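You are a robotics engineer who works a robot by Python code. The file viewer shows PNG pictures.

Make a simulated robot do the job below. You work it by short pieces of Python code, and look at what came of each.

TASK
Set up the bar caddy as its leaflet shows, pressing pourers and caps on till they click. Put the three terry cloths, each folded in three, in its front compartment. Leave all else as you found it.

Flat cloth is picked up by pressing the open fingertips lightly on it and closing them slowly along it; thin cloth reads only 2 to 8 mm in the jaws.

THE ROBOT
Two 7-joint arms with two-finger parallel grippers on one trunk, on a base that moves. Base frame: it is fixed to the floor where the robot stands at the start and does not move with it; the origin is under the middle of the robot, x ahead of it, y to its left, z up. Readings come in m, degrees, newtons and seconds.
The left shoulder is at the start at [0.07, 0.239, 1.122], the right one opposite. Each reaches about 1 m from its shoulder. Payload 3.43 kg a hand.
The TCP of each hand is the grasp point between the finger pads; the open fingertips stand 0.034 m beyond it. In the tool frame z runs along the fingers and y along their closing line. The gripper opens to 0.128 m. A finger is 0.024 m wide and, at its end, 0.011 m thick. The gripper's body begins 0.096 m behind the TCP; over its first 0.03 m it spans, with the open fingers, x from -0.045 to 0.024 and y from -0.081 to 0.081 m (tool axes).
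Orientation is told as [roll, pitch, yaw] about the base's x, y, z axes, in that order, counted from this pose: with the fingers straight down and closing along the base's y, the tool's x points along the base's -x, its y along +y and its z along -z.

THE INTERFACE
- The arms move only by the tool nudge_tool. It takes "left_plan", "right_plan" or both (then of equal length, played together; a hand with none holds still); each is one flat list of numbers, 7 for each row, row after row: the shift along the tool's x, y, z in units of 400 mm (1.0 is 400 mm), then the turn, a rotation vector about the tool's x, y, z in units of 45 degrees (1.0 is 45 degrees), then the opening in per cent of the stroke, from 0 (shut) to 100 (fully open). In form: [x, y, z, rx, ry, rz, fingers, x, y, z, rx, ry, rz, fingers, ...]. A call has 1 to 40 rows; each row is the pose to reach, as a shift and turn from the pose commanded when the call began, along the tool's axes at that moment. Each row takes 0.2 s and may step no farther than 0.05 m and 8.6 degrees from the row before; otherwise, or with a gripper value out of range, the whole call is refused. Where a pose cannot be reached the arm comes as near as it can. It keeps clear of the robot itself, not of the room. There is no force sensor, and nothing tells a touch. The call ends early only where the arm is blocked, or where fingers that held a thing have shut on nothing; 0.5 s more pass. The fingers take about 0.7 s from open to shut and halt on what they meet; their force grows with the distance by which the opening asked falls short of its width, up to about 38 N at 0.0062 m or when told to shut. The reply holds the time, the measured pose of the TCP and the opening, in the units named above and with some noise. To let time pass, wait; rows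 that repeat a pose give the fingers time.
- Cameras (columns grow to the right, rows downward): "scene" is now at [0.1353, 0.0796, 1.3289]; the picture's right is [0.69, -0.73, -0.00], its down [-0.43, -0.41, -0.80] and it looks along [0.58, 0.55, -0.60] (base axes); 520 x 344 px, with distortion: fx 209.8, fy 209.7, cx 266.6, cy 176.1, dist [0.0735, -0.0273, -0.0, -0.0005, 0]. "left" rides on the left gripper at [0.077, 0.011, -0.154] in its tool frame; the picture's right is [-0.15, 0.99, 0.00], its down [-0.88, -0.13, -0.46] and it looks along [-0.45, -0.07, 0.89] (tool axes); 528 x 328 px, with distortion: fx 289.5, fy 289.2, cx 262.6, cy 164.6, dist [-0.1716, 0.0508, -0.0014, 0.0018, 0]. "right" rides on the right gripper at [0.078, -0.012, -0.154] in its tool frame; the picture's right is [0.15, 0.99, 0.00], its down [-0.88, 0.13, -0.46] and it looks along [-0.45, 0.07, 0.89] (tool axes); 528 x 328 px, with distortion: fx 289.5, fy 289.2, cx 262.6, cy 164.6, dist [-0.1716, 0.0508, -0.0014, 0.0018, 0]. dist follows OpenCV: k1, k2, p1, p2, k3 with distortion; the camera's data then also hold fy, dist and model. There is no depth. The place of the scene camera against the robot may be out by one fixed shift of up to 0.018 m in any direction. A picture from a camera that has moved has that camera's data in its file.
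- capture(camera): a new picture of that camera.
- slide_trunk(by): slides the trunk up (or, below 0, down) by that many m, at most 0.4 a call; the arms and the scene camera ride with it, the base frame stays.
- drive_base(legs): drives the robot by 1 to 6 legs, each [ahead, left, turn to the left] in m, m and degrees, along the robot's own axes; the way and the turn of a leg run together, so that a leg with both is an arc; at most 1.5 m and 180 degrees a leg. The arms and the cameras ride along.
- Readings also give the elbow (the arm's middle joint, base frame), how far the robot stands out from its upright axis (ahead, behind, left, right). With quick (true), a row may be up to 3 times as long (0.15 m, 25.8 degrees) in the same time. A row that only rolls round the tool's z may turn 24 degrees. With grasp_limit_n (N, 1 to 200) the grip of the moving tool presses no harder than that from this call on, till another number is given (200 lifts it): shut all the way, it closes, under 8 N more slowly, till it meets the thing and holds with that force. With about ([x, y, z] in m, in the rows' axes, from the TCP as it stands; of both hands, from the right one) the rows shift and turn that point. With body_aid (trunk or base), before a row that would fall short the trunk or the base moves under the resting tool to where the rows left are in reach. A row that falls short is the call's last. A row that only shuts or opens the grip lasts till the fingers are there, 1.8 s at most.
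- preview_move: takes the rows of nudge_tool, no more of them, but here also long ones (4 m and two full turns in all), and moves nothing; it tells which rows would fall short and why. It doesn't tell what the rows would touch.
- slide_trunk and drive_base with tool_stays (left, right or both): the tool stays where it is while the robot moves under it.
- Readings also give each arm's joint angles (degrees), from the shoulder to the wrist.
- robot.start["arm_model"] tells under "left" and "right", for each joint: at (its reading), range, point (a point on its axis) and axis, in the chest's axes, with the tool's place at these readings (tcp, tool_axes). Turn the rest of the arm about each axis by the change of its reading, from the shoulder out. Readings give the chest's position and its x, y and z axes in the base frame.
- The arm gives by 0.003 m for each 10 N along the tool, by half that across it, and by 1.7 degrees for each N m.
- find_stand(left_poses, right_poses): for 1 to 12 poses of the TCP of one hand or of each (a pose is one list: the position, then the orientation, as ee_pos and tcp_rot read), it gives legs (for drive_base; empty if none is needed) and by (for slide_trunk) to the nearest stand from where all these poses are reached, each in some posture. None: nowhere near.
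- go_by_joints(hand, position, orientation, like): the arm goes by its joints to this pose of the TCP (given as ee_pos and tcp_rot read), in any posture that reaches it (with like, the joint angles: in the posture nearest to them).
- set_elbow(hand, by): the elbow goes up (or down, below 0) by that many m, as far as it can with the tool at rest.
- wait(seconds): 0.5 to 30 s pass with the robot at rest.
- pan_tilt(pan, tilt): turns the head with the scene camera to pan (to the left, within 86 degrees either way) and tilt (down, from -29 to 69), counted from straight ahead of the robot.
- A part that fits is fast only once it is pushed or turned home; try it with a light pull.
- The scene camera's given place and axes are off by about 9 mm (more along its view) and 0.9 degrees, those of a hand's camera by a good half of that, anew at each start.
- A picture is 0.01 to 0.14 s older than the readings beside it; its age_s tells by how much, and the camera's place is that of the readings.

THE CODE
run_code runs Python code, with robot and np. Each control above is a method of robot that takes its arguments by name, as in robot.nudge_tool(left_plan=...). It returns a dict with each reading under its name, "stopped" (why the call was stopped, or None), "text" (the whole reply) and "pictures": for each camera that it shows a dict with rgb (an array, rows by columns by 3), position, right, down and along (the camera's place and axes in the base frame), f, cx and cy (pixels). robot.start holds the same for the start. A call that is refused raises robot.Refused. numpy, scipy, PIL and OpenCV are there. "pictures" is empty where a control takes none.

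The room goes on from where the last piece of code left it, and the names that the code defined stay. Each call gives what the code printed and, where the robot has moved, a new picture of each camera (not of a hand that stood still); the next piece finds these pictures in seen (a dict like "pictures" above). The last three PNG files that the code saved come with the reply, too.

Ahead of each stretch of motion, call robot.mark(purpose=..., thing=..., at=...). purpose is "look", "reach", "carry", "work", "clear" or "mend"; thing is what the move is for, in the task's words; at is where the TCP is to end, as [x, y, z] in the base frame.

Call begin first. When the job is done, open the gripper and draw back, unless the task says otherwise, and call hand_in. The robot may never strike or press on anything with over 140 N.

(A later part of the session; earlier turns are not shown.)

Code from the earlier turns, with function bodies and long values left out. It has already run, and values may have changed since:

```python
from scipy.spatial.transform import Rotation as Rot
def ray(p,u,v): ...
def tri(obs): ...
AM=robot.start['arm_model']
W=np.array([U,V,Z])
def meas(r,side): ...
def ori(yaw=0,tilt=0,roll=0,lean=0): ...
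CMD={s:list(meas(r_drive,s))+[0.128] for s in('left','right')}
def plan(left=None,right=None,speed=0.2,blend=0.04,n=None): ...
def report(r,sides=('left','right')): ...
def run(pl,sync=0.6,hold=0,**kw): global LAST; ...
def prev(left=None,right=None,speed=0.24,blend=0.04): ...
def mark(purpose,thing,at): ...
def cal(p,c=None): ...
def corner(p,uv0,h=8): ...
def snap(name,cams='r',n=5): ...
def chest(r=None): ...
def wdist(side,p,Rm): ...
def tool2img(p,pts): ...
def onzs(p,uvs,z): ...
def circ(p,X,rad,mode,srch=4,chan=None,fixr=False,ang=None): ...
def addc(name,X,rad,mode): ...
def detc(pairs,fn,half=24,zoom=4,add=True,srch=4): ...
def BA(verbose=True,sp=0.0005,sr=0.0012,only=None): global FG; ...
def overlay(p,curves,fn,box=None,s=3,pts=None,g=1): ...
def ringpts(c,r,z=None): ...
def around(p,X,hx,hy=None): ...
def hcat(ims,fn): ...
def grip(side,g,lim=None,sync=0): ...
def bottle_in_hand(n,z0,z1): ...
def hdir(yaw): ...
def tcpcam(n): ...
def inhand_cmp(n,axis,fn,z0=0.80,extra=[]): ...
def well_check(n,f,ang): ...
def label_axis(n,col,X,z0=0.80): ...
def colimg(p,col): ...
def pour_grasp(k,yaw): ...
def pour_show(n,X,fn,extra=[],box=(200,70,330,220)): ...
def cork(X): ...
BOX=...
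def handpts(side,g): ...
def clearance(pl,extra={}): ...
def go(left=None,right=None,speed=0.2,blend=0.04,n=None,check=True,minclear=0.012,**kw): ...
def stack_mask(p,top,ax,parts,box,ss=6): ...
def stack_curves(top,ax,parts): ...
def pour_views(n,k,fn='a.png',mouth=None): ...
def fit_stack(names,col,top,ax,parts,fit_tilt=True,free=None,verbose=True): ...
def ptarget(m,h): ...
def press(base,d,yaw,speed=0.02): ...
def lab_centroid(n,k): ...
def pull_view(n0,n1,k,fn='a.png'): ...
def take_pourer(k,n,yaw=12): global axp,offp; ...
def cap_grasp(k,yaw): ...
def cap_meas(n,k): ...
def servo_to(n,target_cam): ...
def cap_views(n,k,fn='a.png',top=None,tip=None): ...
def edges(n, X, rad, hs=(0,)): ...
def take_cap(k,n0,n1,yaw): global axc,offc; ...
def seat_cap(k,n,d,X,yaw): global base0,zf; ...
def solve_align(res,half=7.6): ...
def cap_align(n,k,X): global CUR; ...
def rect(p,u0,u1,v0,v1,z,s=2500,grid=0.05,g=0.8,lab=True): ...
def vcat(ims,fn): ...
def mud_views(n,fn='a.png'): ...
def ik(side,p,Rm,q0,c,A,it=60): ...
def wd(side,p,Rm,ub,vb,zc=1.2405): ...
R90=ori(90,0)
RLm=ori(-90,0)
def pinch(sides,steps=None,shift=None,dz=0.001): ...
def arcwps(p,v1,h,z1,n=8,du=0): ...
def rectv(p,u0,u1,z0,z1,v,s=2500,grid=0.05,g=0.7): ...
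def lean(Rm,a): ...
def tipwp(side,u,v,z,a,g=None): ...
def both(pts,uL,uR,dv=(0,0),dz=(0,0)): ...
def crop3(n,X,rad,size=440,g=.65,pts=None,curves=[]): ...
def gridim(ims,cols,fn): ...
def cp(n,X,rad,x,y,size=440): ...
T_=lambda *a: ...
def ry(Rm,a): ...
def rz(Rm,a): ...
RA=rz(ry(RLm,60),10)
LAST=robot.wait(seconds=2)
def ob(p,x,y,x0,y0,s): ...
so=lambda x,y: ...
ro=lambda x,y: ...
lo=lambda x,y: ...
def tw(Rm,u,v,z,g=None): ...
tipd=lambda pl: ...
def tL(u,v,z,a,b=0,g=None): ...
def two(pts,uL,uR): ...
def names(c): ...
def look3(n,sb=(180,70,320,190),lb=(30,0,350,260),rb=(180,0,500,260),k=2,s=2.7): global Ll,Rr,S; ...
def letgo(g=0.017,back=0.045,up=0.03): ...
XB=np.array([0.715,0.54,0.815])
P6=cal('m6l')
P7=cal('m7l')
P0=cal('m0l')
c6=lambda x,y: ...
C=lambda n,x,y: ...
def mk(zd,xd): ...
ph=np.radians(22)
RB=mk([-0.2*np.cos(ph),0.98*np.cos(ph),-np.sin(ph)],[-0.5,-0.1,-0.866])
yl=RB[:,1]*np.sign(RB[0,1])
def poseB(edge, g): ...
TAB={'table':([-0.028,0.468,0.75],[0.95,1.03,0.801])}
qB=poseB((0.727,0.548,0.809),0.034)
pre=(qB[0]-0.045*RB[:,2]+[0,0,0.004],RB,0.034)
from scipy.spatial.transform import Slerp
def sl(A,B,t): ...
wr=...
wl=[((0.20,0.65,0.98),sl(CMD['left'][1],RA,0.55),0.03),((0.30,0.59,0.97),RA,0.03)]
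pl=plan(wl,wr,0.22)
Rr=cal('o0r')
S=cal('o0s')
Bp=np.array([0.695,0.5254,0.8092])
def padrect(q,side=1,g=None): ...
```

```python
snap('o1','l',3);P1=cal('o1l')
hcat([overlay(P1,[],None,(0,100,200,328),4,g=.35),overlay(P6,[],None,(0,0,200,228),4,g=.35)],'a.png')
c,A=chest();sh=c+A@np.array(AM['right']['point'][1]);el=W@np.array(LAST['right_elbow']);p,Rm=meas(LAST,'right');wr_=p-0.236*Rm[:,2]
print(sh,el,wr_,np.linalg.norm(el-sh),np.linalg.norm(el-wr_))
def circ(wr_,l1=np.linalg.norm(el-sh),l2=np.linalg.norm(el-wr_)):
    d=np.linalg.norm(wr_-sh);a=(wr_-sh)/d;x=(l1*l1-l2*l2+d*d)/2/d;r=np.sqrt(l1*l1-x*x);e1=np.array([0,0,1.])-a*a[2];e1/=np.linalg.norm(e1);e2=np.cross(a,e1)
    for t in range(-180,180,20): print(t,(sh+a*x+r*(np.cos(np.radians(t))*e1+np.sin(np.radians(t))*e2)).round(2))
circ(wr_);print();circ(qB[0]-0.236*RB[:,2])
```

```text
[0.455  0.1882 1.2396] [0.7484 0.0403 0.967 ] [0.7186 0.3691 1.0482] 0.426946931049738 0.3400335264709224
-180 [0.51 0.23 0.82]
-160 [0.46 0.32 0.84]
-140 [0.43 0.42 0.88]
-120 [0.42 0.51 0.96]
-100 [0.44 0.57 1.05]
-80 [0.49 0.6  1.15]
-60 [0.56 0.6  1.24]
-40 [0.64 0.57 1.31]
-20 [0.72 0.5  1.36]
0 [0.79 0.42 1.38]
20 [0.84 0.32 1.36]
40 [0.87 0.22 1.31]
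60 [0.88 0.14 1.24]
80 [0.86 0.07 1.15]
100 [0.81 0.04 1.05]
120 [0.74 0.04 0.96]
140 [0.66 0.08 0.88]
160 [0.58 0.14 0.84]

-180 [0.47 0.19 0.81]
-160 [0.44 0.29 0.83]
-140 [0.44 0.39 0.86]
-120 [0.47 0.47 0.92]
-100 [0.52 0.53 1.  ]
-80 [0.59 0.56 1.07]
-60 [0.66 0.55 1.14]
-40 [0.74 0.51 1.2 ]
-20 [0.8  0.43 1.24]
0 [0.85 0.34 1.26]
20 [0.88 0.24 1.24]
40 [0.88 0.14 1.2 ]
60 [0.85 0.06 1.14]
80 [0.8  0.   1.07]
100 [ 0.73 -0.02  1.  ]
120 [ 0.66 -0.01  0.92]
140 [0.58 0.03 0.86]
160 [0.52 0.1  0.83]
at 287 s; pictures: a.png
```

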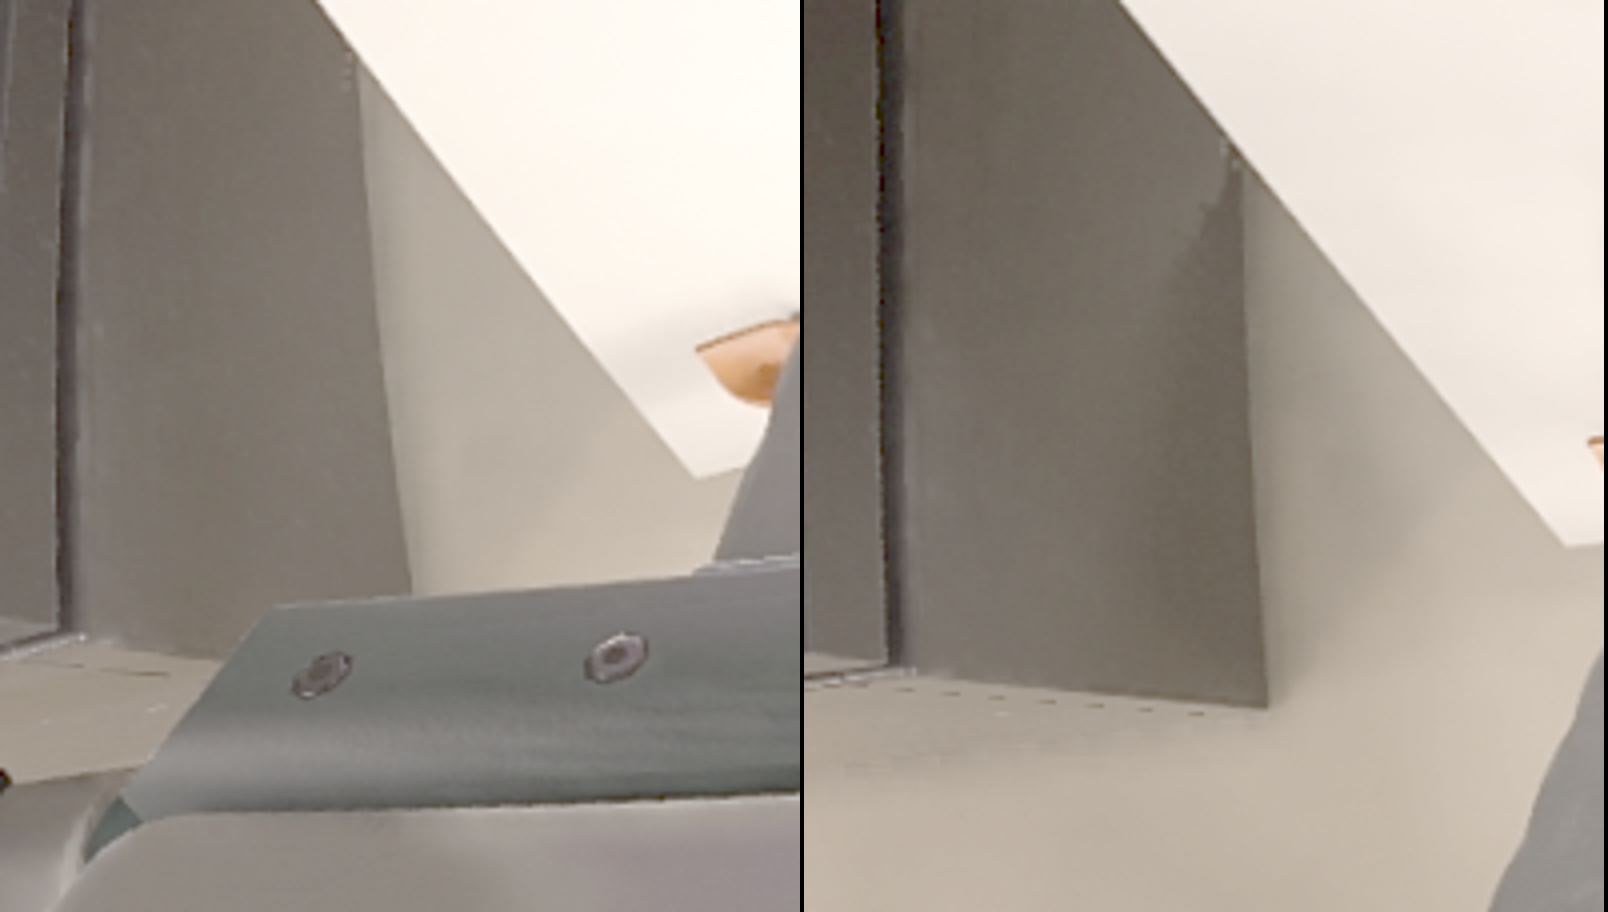

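```python
print(tri([ob(P1,82,637,0,100,4),ob(P6,905-804,672,0,0,4)]))
mark('mend','orange terry cloth',CMD['right'][0])
r=robot.set_elbow(hand='right',by=0.33);LAST=r;print(r['text'])
for s in('left','right'):
    CMD[s][0],CMD[s][1]=meas(r,s)
report(r)
```

```text
(array([0.6632, 0.1909, 0.8827]), [0.0011, 0.0011])
t: 288.6
left_ee_pos: [0.4567, 0.4927, 0.9776]
left_tcp_rot: [16.9, -42.3, -21.0]
left_opening: 0.0298
left_joint angles: [68.2, 35.2, -81.0, 129.4, 51.6, -58.3, 13.9]
left_elbow: [-0.032, 0.586, 1.107]
right_ee_pos: [0.8268, 0.2768, 0.9315]
right_tcp_rot: [6.5, -60.2, 76.3]
right_opening: 0.0329
right_joint angles: [-67.1, 70.4, 35.4, 133.5, 12.6, -19.2, 58.4]
right_elbow: [0.83, -0.245, 1.166]
right hand out of reach, approached as far as the arm can: row 1
trunk travel left (down, up): [-0.72, 0.22]
robot x, y, heading: [0.2405, 0.0277, 68.3]
stands out: [0.55, 0.3, 0.53, 0.73]
chest position: [0.2438, 0.0321, 1.2392]
chest axes: [[0.3729, 0.9279, -0.0024], [-0.9279, 0.3729, 0.0013], [0.0021, 0.0018, 1.0]]
head pan, tilt: [-5.1, 52.0]
left at [0.2389 0.6279 0.9776] {'yaw': np.float64(-77.44), 'tilt': np.float64(43.56), 'lean': np.float64(12.42)} open 0.0298 | cmd err [0. 0. 0.] elbow [-0.25  0.53  1.11] q [68.2, 35.2, -81.0, 129.4, 51.6, -58.3, 13.9]
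right at [0.6629 0.5664 0.9315] {'yaw': np.float64(13.95), 'tilt': np.float64(60.36), 'lean': np.float64(3.23)} open 0.0329 | cmd err [0. 0. 0.] elbow [0.86 0.08 1.17] q [-67.1, 70.4, 35.4, 133.5, 12.6, -19.2, 58.4]
at 289 s; pictures: scene
```

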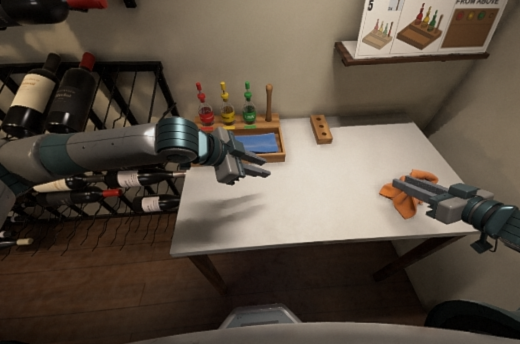

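```python
BOX['cooler']=([0.61,-1,0],[1.5,0.20,0.89])
def armclear(q,dz,box=BOX['cooler']):
    s0=sh+[0,0,dz];w_=q[0]-0.236*q[1][:,2];l1,l2=0.427,0.340
    d=np.linalg.norm(w_-s0);a=(w_-s0)/d;x=(l1*l1-l2*l2+d*d)/2/d;r=np.sqrt(l1*l1-x*x);e1=np.array([0,0,1.])-a*a[2];e1/=np.linalg.norm(e1);e2=np.cross(a,e1);best=9
    for t in np.radians(np.arange(-180,180,10)):
        e=s0+a*x+r*(np.cos(t)*e1+np.sin(t)*e2);Q=np.linspace(e,w_,12)
        best=min(best,np.linalg.norm(np.maximum(np.maximum(np.array(box[0])-Q,Q-np.array(box[1])),0),axis=1).min())
    return round(best,3)
print('at the block',armclear(CMD['right'],0))
for phd in (22,30,38):
    ph=np.radians(phd);RB=mk([-0.2*np.cos(ph),0.98*np.cos(ph),-np.sin(ph)],[-0.5,-0.1,-0.866]);yl=RB[:,1]*np.sign(RB[0,1])
    qB=poseB((0.727,0.548,0.809),0.034);pre=(qB[0]-0.04*RB[:,2],RB,0.034)
    print(phd,[(dz,armclear(qB,dz),armclear(pre,dz)) for dz in (0,0.1,0.15,0.2)])
```

```text
at the block 0.0
22 [(0, np.float64(0.0), np.float64(0.0)), (0.1, np.float64(0.035), np.float64(0.038)), (0.15, np.float64(0.061), np.float64(0.064)), (0.2, np.float64(0.081), np.float64(0.078))]
30 [(0, np.float64(0.0), np.float64(0.0)), (0.1, np.float64(0.048), np.float64(0.056)), (0.15, np.float64(0.078), np.float64(0.083)), (0.2, np.float64(0.103), np.float64(0.109))]
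38 [(0, np.float64(0.0), np.float64(0.0)), (0.1, np.float64(0.057), np.float64(0.065)), (0.15, np.float64(0.09), np.float64(0.098)), (0.2, np.float64(0.12), np.float64(0.128))]
at 289 s; pictures: none, as the robot has not moved
```

```python
mark('mend','orange terry cloth',CMD['right'][0])
r=robot.slide_trunk(by=0.19,tool_stays='both');LAST=r;print(r['stopped'],chest()[0])
for s in('left','right'):
    CMD[s][0],CMD[s][1]=meas(r,s)
report(r)
ph=np.radians(30);RB=mk([-0.2*np.cos(ph),0.98*np.cos(ph),-np.sin(ph)],[-0.5,-0.1,-0.866]);yl=RB[:,1]*np.sign(RB[0,1])
qB=poseB((0.727,0.546,0.809),0.034);pre=(qB[0]-0.04*RB[:,2],RB,0.034)
wr=[(pre[0]+[-0.005,0.005,0.03],sl(CMD['right'][1],RB,0.8),0.034),pre];wl=[((0.30,0.59,0.97),RA,0.03)]
prev(left=wl,right=wr);print(RB,pre[0])
```

```text
None [0.2141 0.1212 1.43  ]
left at [0.239  0.6279 0.9769] {'yaw': np.float64(-77.42), 'tilt': np.float64(43.66), 'lean': np.float64(12.4)} open 0.0298 | cmd err [0. 0. 0.] elbow [-0.24  0.48  1.2 ] q [50.8, 33.8, -88.3, 113.9, 34.5, -42.4, 7.1]
right at [0.6632 0.5666 0.9312] {'yaw': np.float64(13.94), 'tilt': np.float64(60.26), 'lean': np.float64(3.23)} open 0.0329 | cmd err [0. 0. 0.] elbow [0.81 0.08 1.21] q [-33.5, 56.1, -5.4, 110.0, -1.3, -7.2, 52.2]
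every row is in reach
[[-0.4687 -0.8662 -0.1732]
 [-0.5174  0.1104  0.8486]
 [-0.7159  0.4874 -0.4999]] [0.7307 0.4913 0.8629]
at 292 s; pictures: scene
```

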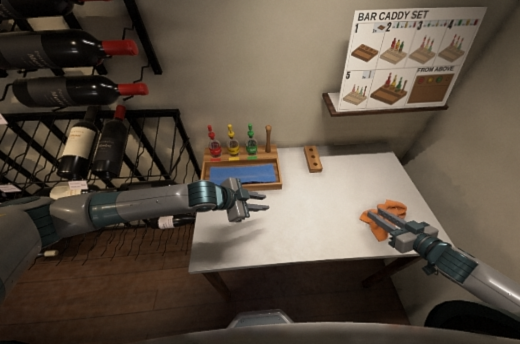

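```python
mark('reach','orange terry cloth',pre[0])
go(left=wl,right=wr,speed=0.13)
snap('o2','rs',3);Rr=cal('o2r');S=cal('o2s')
overlay(Rr,[padrect(qB,1),padrect(qB,-1)],'a.png',(130,20,400,240),4,g=.6,pts=[Bp,[0.7243,0.5355,0.8251]])
overlay(S,[],'b.png',(340,180,460,300),7,g=.6,pts=[Bp])
```

```text
t 295.2 rows 11
left at [0.2999 0.5902 0.9705] {'yaw': np.float64(-79.8), 'tilt': np.float64(59.6), 'lean': np.float64(0.0)} open 0.0298 | cmd err [-0.0662  0.2359  0.5   ] elbow [-0.22  0.47  1.18] q [48.4, 30.9, -91.9, 106.9, 46.8, -19.7, 1.8]
right at [0.7299 0.4914 0.8629] {'yaw': np.float64(-7.12), 'tilt': np.float64(55.02), 'lean': np.float64(29.31)} open 0.0329 | cmd err [-0.8483  0.1038  0.0292] elbow [0.78 0.03 1.2 ] q [-41.2, 49.7, 0.0, 97.2, 12.2, 7.6, 64.9]
at 295 s; pictures: scene, right, left, a.png, b.png
```

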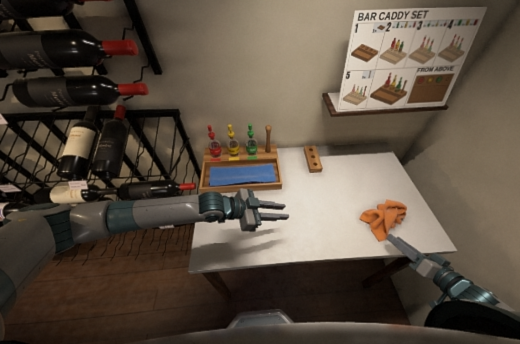

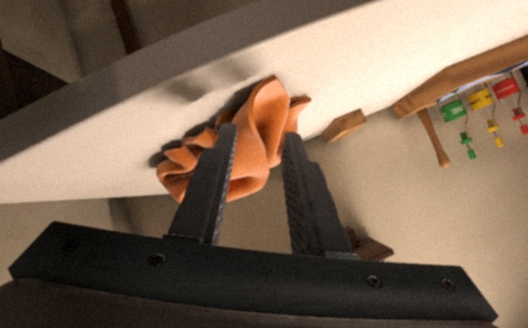

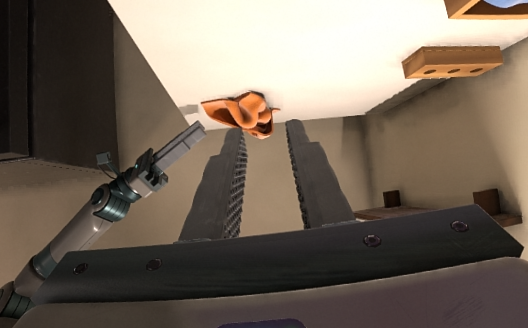

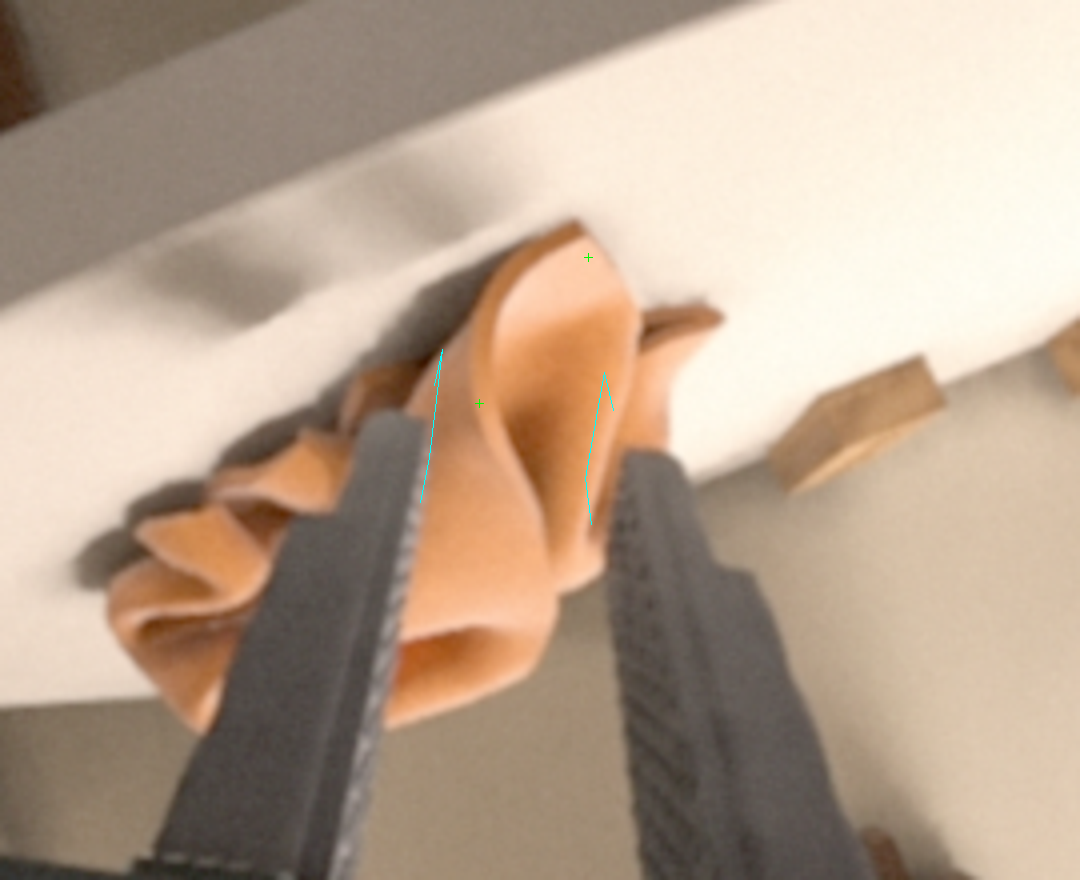

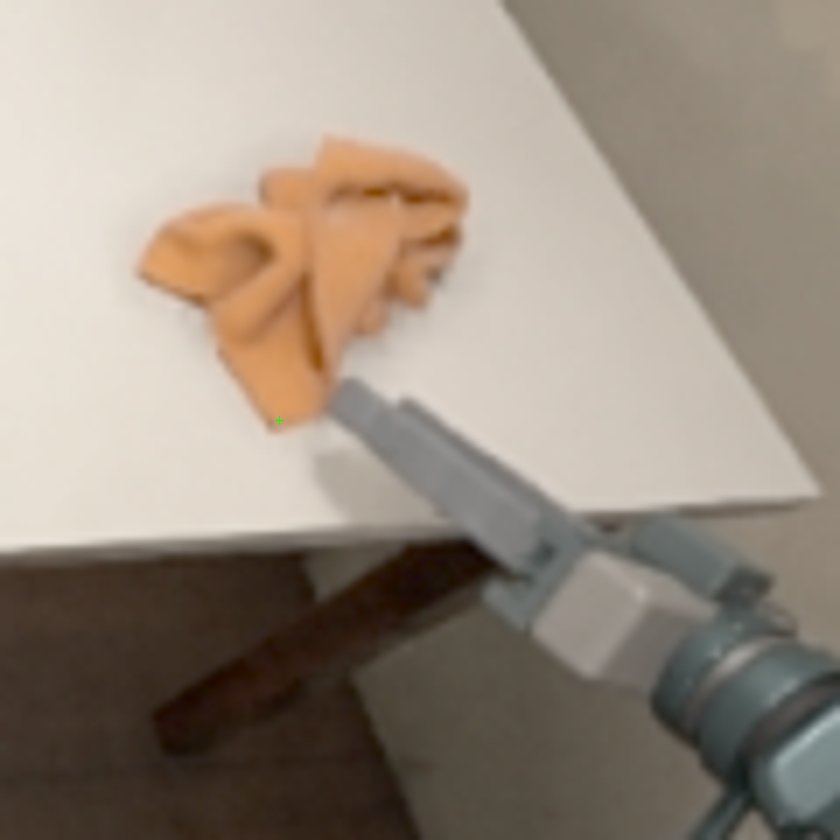

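```python
ro=lambda x,y:ob(Rr,x,y,130,20,4)
edge=np.array([[u,0.468,0.801] for u in np.linspace(0.6,0.85,12)])
print(tri([ro(583,235),C('m0r',196,389),C('m2r',835,418),C('k0r',1386,376),C('m8l',803,243)]))
Pk=cal('k0r')
# trace edge 1: intersect with its silhouette in the top views
e_top=[C('m0r',*xy) for xy in [(196,389),(240,362),(290,341),(340,331),(385,318)]]
ee=[ro(*xy) for xy in [(583,235),(550,250),(520,275),(500,305),(492,345),(494,385),(505,430)]]
for o_ in ee:
    best=None
    for a_,b_ in zip(e_top[:-1],e_top[1:]):
        for t in np.linspace(0,1,11):
            X,e=tri([o_,(a_[0],a_[1]+(b_[1]-a_[1])*t,a_[2]+(b_[2]-a_[2])*t)])
            if best is None or e[0]<best[1]: best=(X,e[0])
    print(best)
qC=poseB((0.704,0.546,0.809),0.003)
overlay(Rr,[edge,padrect(qC,1),padrect(qC,-1)],'a.png',(130,20,400,240),4,g=.6)
```

```text
(array([0.6953, 0.5242, 0.8075]), [0.0023, 0.0007, 0.001, 0.0003, 0.0023])
(array([0.6949, 0.5232, 0.8056]), 0.0004)
(array([0.7012, 0.5238, 0.8057]), 0.0001)
(array([0.7082, 0.5254, 0.8076]), 0.0001)
(array([0.7139, 0.5276, 0.8109]), 0.0002)
(array([0.7177, 0.5309, 0.8165]), 0.0002)
(array([0.7202, 0.5355, 0.8228]), 0.0001)
(array([0.7215, 0.5421, 0.8306]), 0.0)
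at 295 s; pictures: a.png
```

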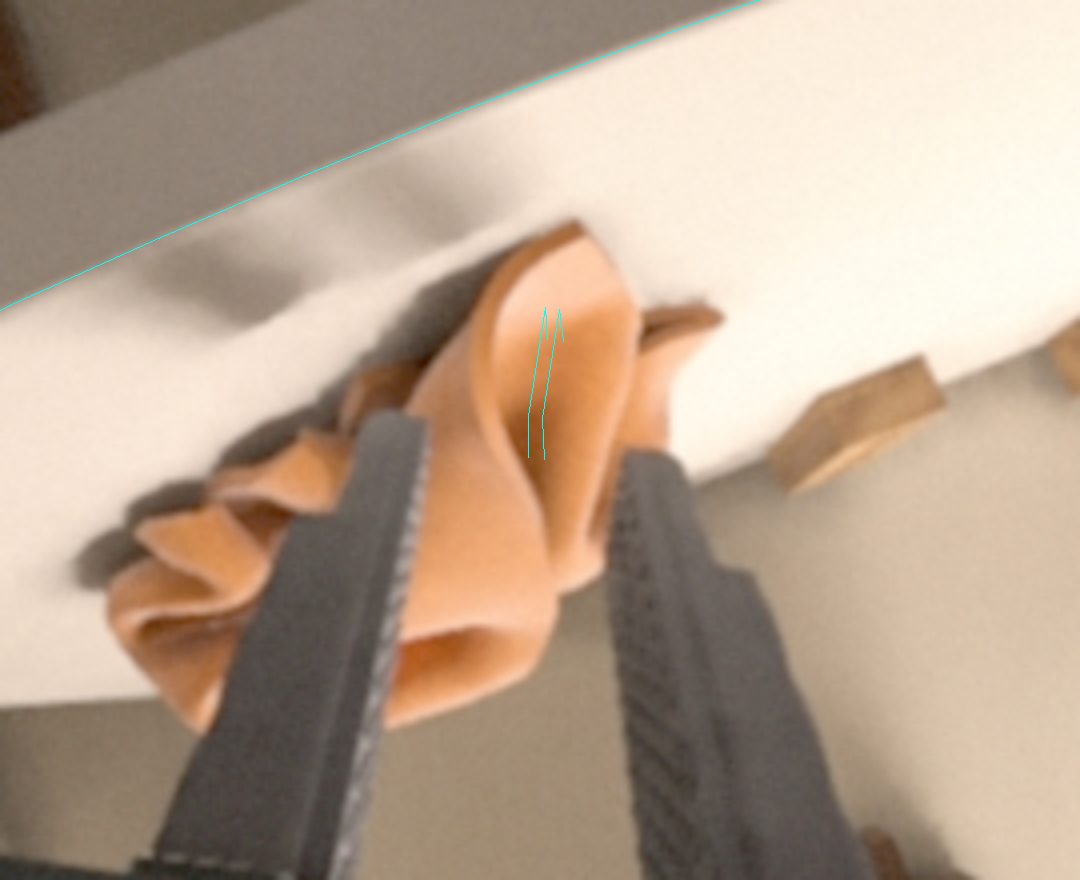

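```python
qB=poseB((0.730,0.545,0.8095),0.036);qC=poseB((0.710,0.545,0.809),0.003)
mark('reach','orange terry cloth',qC[0])
go(right=[qB],speed=0.08,sync=0)
run({'right':[(qB[0]+(qC[0]-qB[0])*t,RB,0.036*(1-t)+0.003*t if t<1 else 0) for t in (0.25,0.5,0.75,1,1)]},sync=0)
snap('o3','rl',3);Rr=cal('o3r')
overlay(Rr,[],'a.png',(130,20,400,240),4,g=.6)
crop3('o3l',np.array([0.71,0.54,0.82]),0.08,size=700).save('b.png')
```

```text
t 296.5 rows 4
right at [0.7248 0.5242 0.8443] {'yaw': np.float64(-7.6), 'tilt': np.float64(55.03), 'lean': np.float64(28.97)} open 0.0358 | cmd err [-1.1081 -0.1546  0.4388] elbow [0.77 0.06 1.18] q [-33.6, 49.0, -5.1, 93.3, 12.0, 6.1, 64.7]
t 297.7 rows 5
right at [0.7191 0.5222 0.8357] {'yaw': np.float64(-7.44), 'tilt': np.float64(55.44), 'lean': np.float64(29.14)} open 0.0034 | cmd err [-1.0758 -0.3033  0.3804] elbow [0.77 0.06 1.17] q [-33.0, 47.7, -5.7, 92.3, 11.4, 6.8, 64.0]
at 298 s; pictures: scene, right, a.png, b.png
```

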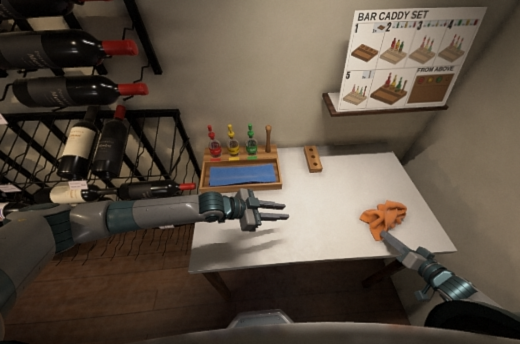

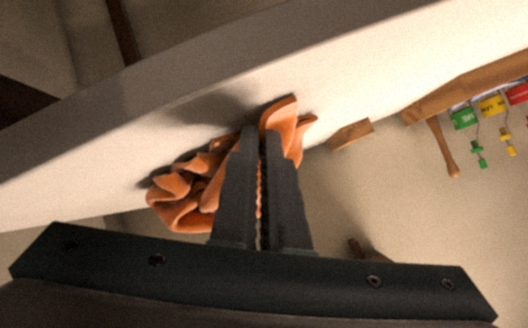

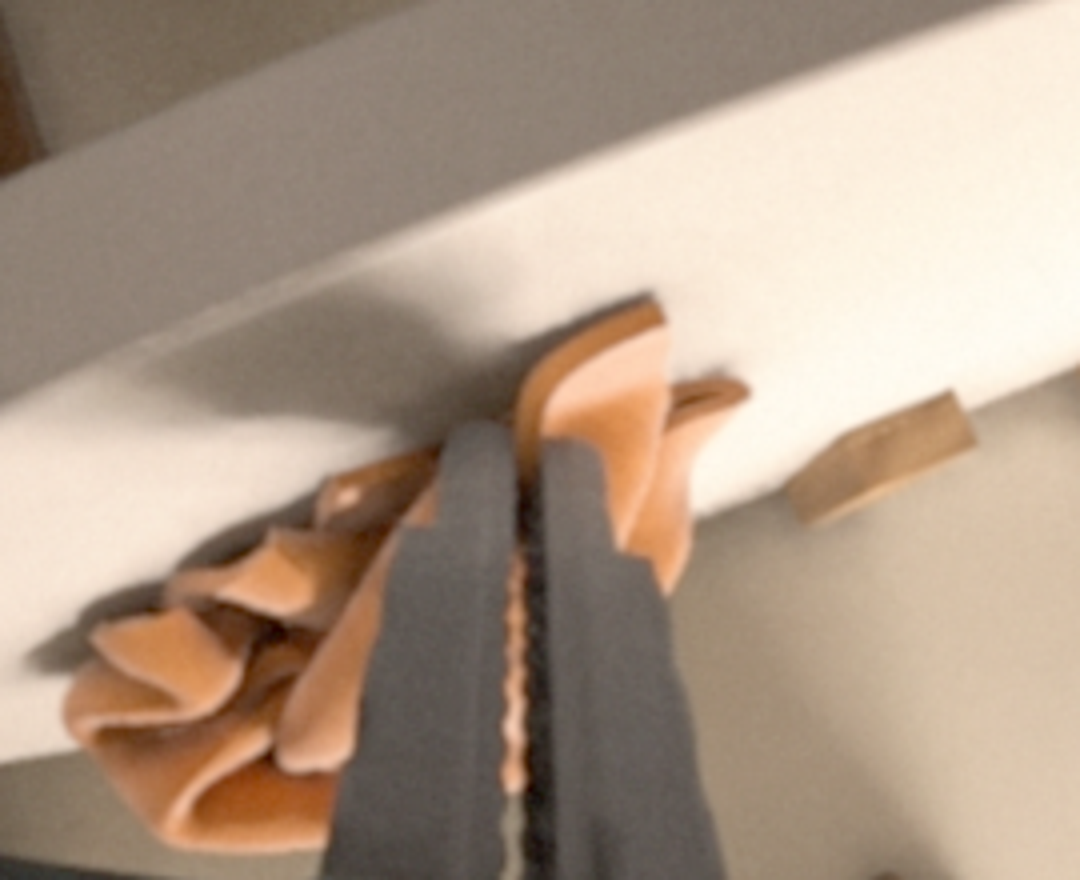

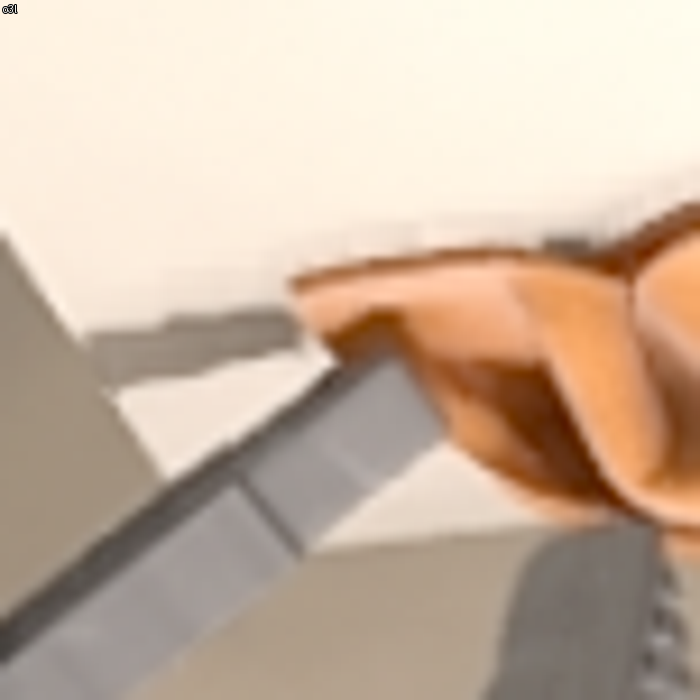

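```python
RH=lean(R90,20);pH=np.array([0.51,0.66,1.205])-0.034*RH[:,2]
wr=[(CMD['right'][0]+[-0.01,0.04,0.10],sl(RB,RH,0.15),None),((0.62,0.64,1.12),sl(RB,RH,0.65),None),(pH,RH,None)]
pl=plan(right=wr,speed=0.18)
print([armclear(q,0.19) for q in pl['right']]);print([round(wdist('right',q[0],q[1]),2) for q in pl['right']])
assert min(armclear(q,0.19) for q in pl['right'])>0.1
mark('carry','orange terry cloth',pH)
go(right=wr,speed=0.18)
```

```text
[np.float64(0.098), np.float64(0.108), np.float64(0.122), np.float64(0.133), np.float64(0.139), np.float64(0.138), np.float64(0.136), np.float64(0.136), np.float64(0.137), np.float64(0.138), np.float64(0.145), np.float64(0.156), np.float64(0.172), np.float64(0.19), np.float64(0.21), np.float64(0.23), np.float64(0.253), np.float64(0.278), np.float64(0.304), np.float64(0.332), np.float64(0.355), np.float64(0.368), np.float64(0.374)]
[np.float64(0.58), np.float64(0.56), np.float64(0.55), np.float64(0.52), np.float64(0.51), np.float64(0.49), np.float64(0.48), np.float64(0.47), np.float64(0.45), np.float64(0.44), np.float64(0.44), np.float64(0.43), np.float64(0.42), np.float64(0.42), np.float64(0.41), np.float64(0.4), np.float64(0.4), np.float64(0.39), np.float64(0.39), np.float64(0.38), np.float64(0.38), np.float64(0.38), np.float64(0.38)]
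Traceback (most recent call last):
  File "code137", line 5, in <module>
    assert min(armclear(q,0.19) for q in pl['right'])>0.1
           ^^^^^^^^^^^^^^^^^^^^^^^^^^^^^^^^^^^^^^^^^^^^^^
AssertionError
at 298 s; pictures: none, as the robot has not moved
```

```python
mark('carry','orange terry cloth',pH)
go(right=wr,speed=0.18)
```

```text
t 302.8 rows 23
right at [0.5086 0.6485 1.2372] {'yaw': np.float64(89.86), 'tilt': np.float64(0.11), 'lean': np.float64(-19.9)} open 0.003 | cmd err [-1.3781  0.0795  0.2505] elbow [0.79 0.43 1.33] q [63.0, 55.5, -49.3, 132.0, 70.8, -105.5, -25.1]
at 303 s; pictures: scene, right
```

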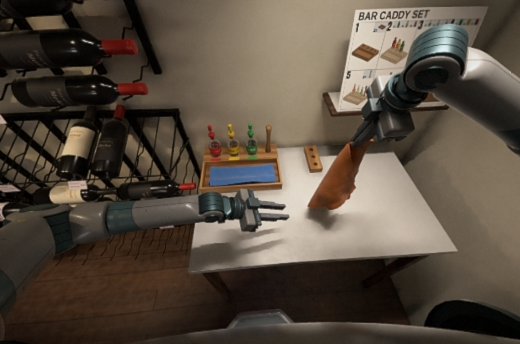

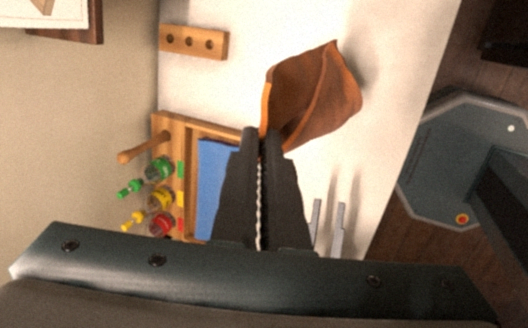

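```python
LAST=robot.wait(seconds=1.5)
snap('o4','rls',2);S=cal('o4s');Ll=cal('o4l');Rr=cal('o4r')
hcat([overlay(S,[],None,(290,120,400,230),8,g=.6),overlay(Ll,[],None,(190,20,400,240),4,g=.5)],'a.png');overlay(Rr,[],'b.png',(230,20,400,180),6,g=.55)
```

```text
at 308 s; pictures: scene, a.png, b.png
```

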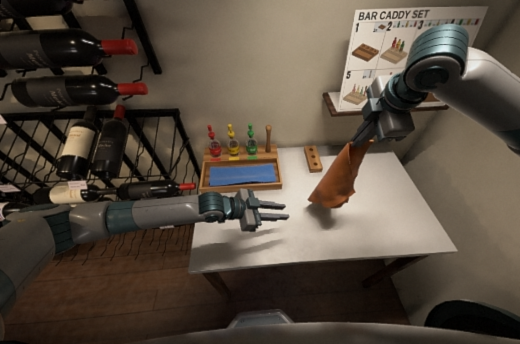

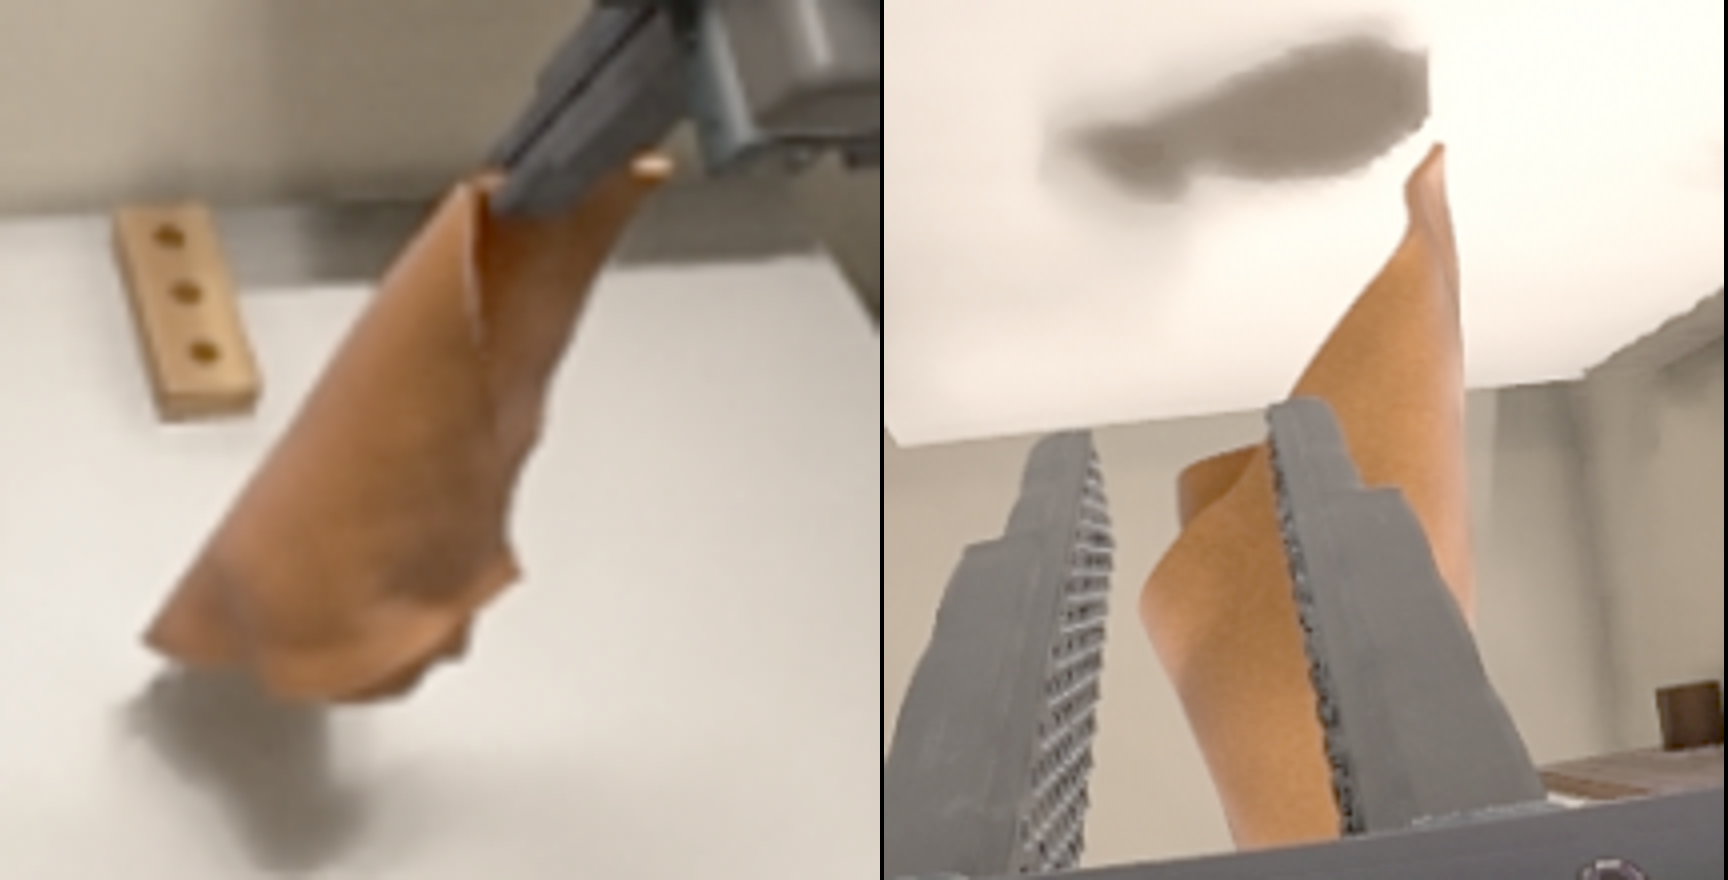

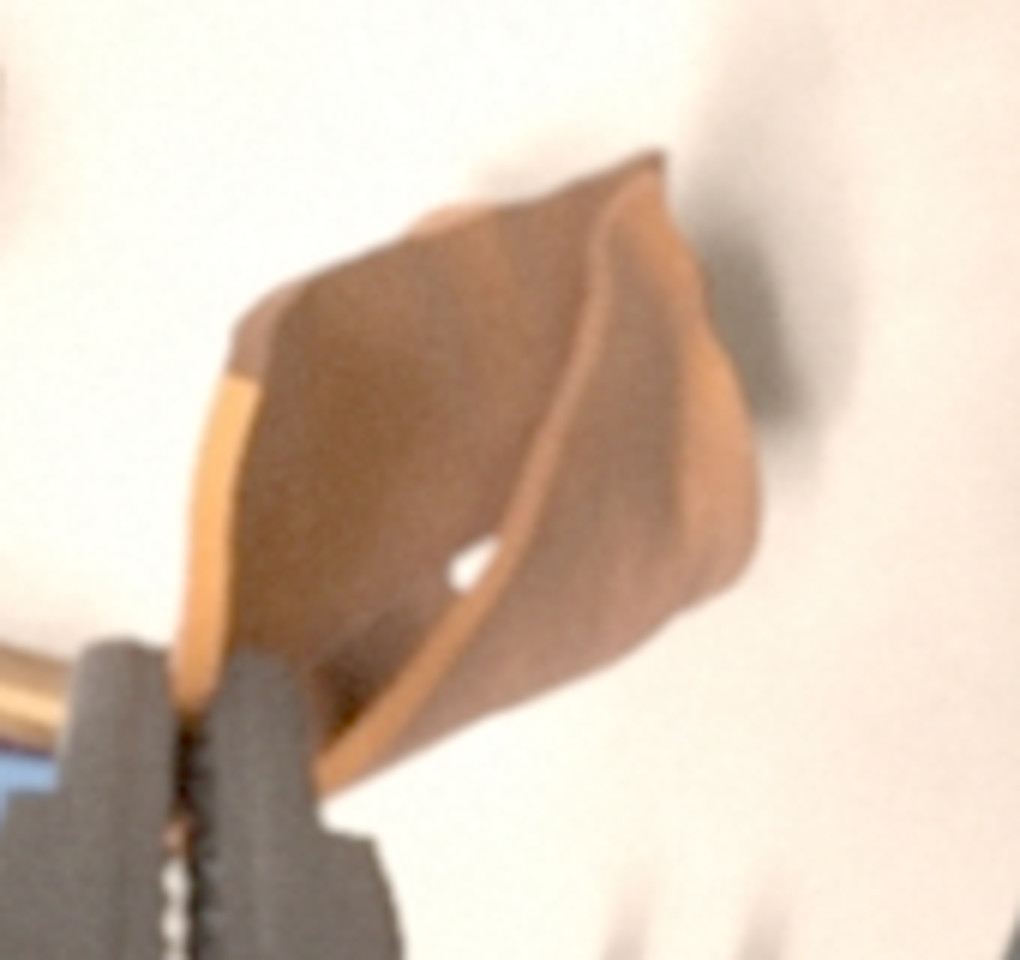

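```python
snap('o5','rls',2);S=cal('o5s');Ll=cal('o5l');Rr=cal('o5r')
so=lambda x,y:ob(S,x,y,290,120,8);ro=lambda x,y:ob(Rr,x,y,230,20,6);lo=lambda x,y:ob(Ll,x-884,y,190,20,4)
hcat([overlay(S,[],None,(290,120,400,230),8,g=.6),overlay(Ll,[],None,(190,20,400,240),4,g=.5)],'a.png');overlay(Rr,[],'b.png',(230,20,400,180),6,g=.55)
print('C',tri([so(520,572),ro(652,180)]));print('D',tri([so(465,655),ro(662,152)]));print('E',tri([so(145,637),lo(1440,145)]))
print('front',tri([so(330,695),ro(755,540),lo(1141,590)]))
```

```text
C (array([0.5717, 0.636 , 0.9962]), [0.0013, 0.0013])
D (array([0.5746, 0.6421, 0.9156]), [0.0013, 0.0013])
E (array([0.4469, 0.704 , 0.8416]), [0.0013, 0.0013])
front (array([0.4903, 0.598 , 0.9619]), [0.0027, 0.0033, 0.0011])
at 311 s; pictures: a.png, b.png
```

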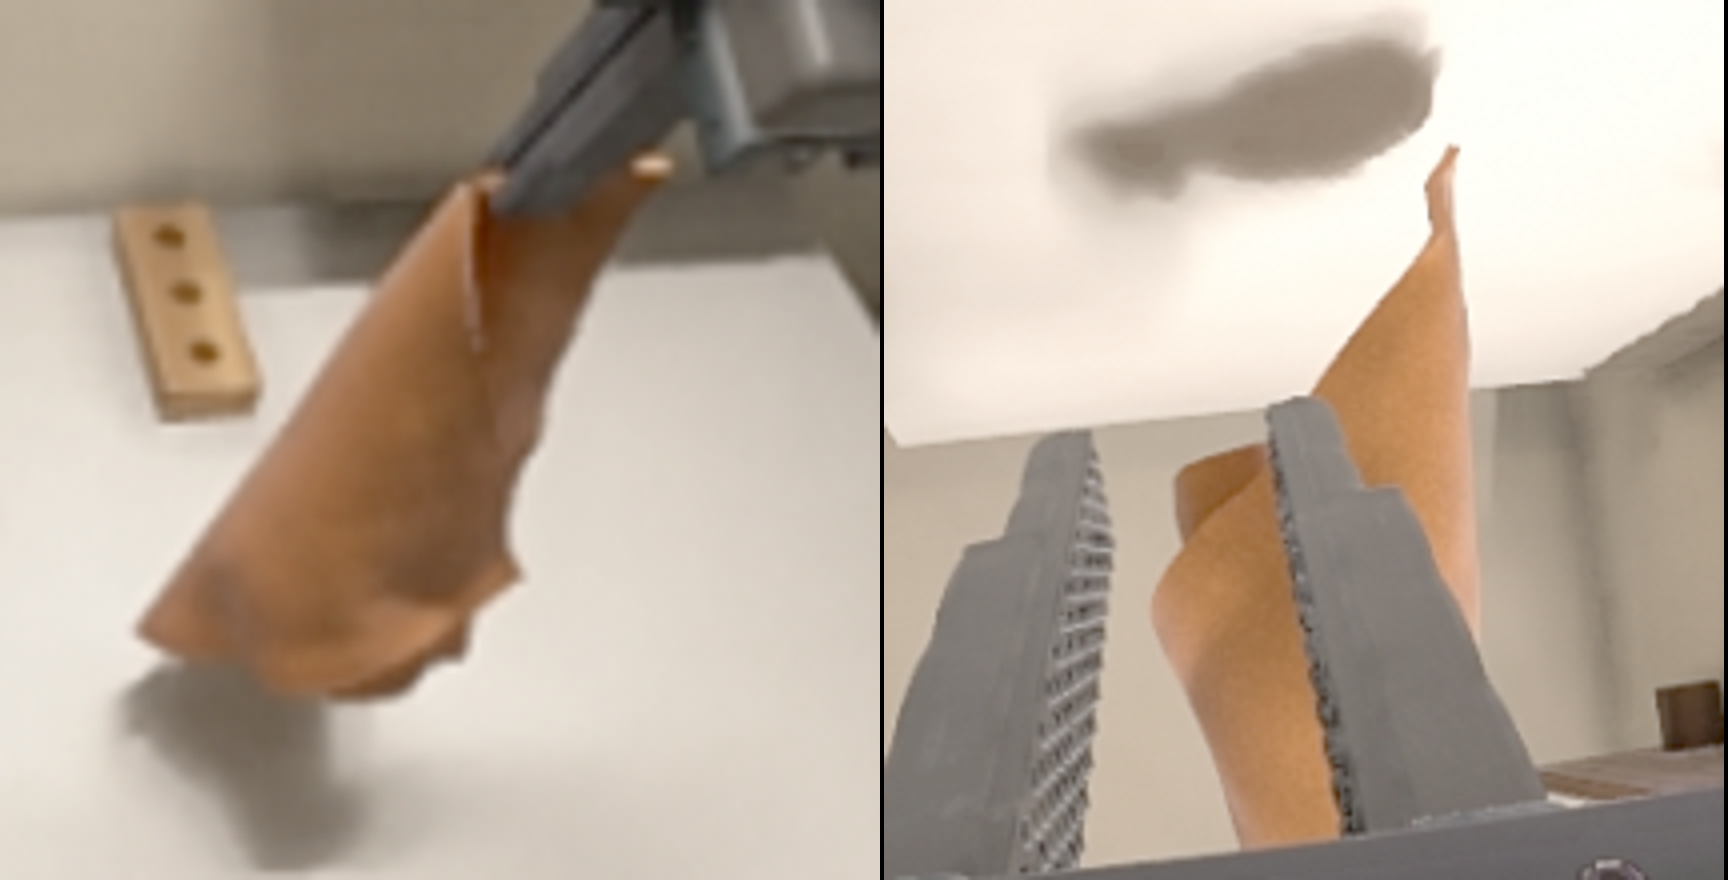

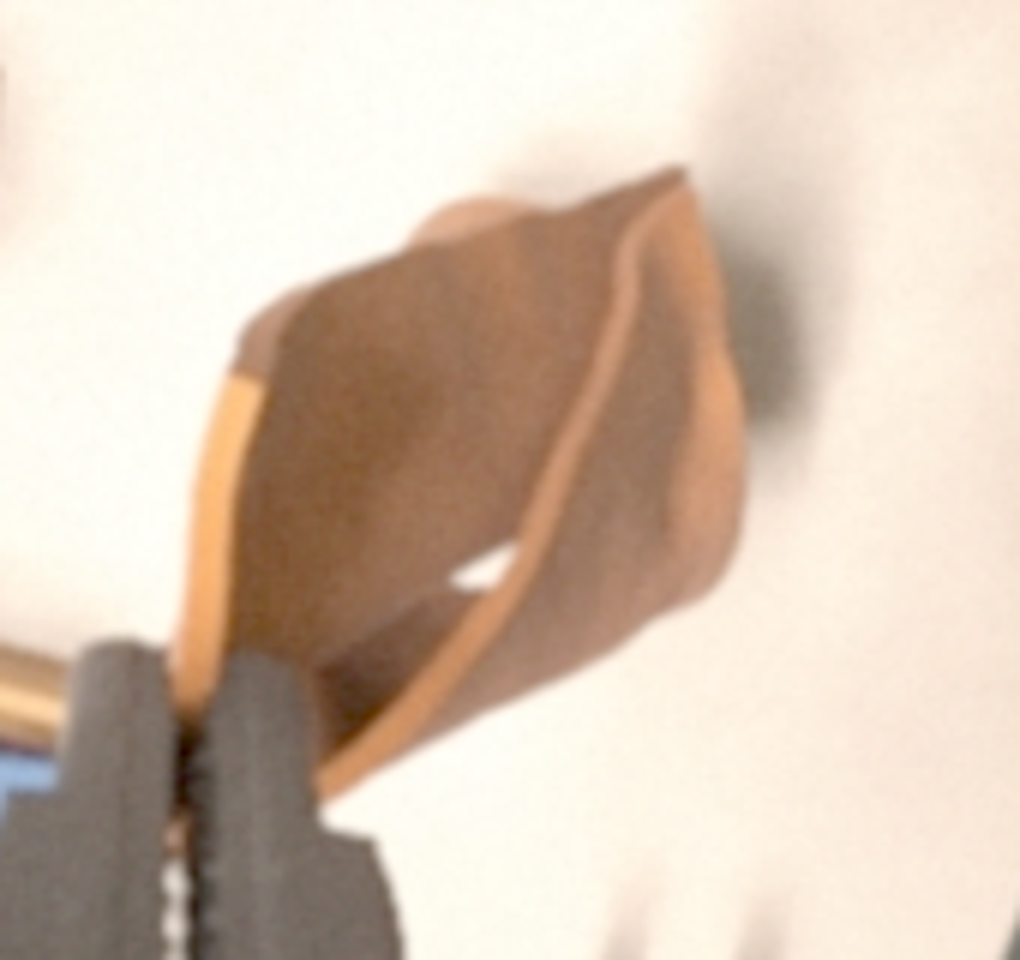

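```python
wr=[tw(lean(ori(40),17),0.503,0.663,1.204),tw(lean(ori(-12),14),0.495,0.667,1.202),tw(lean(ori(-65),12),0.49,0.67,1.20)]
RG=rz(ry(RLm,70),45)
wl=[tw(RG,0.355,0.595,1.01,0.028)]
prev(left=wl,right=wr,speed=0.2)
mark('work','orange terry cloth',wr[-1][0])
go(left=wl,right=wr,speed=0.2)
LAST=robot.wait(seconds=1.0)
snap('o6','rls',2);S=cal('o6s');Ll=cal('o6l');Rr=cal('o6r')
hcat([overlay(S,[],None,(270,120,380,230),8,g=.6),overlay(Ll,[],None,(160,20,370,240),4,g=.5)],'a.png');overlay(Rr,[],'b.png',(130,0,400,200),4,g=.55)
```

```text
every row is in reach
t 316.5 rows 26
left at [0.3323 0.5728 1.0221] {'yaw': np.float64(-44.88), 'tilt': np.float64(70.1), 'lean': np.float64(-0.1)} open 0.0268 | cmd err [-0.0843  0.3916  0.4713] elbow [-0.11  0.25  1.01] q [6.0, 14.4, -56.1, 120.4, -8.8, -44.0, 22.5]
right at [0.4894 0.6625 1.2332] {'yaw': np.float64(-64.44), 'tilt': np.float64(5.5), 'lean': np.float64(11.05)} open 0.003 | cmd err [-0.6276 -0.4711 -0.057 ] elbow [0.77 0.46 1.36] q [73.6, 52.8, -62.2, 124.4, 77.8, -103.1, 131.0]
at 318 s; pictures: scene, right, left, a.png, b.png
```

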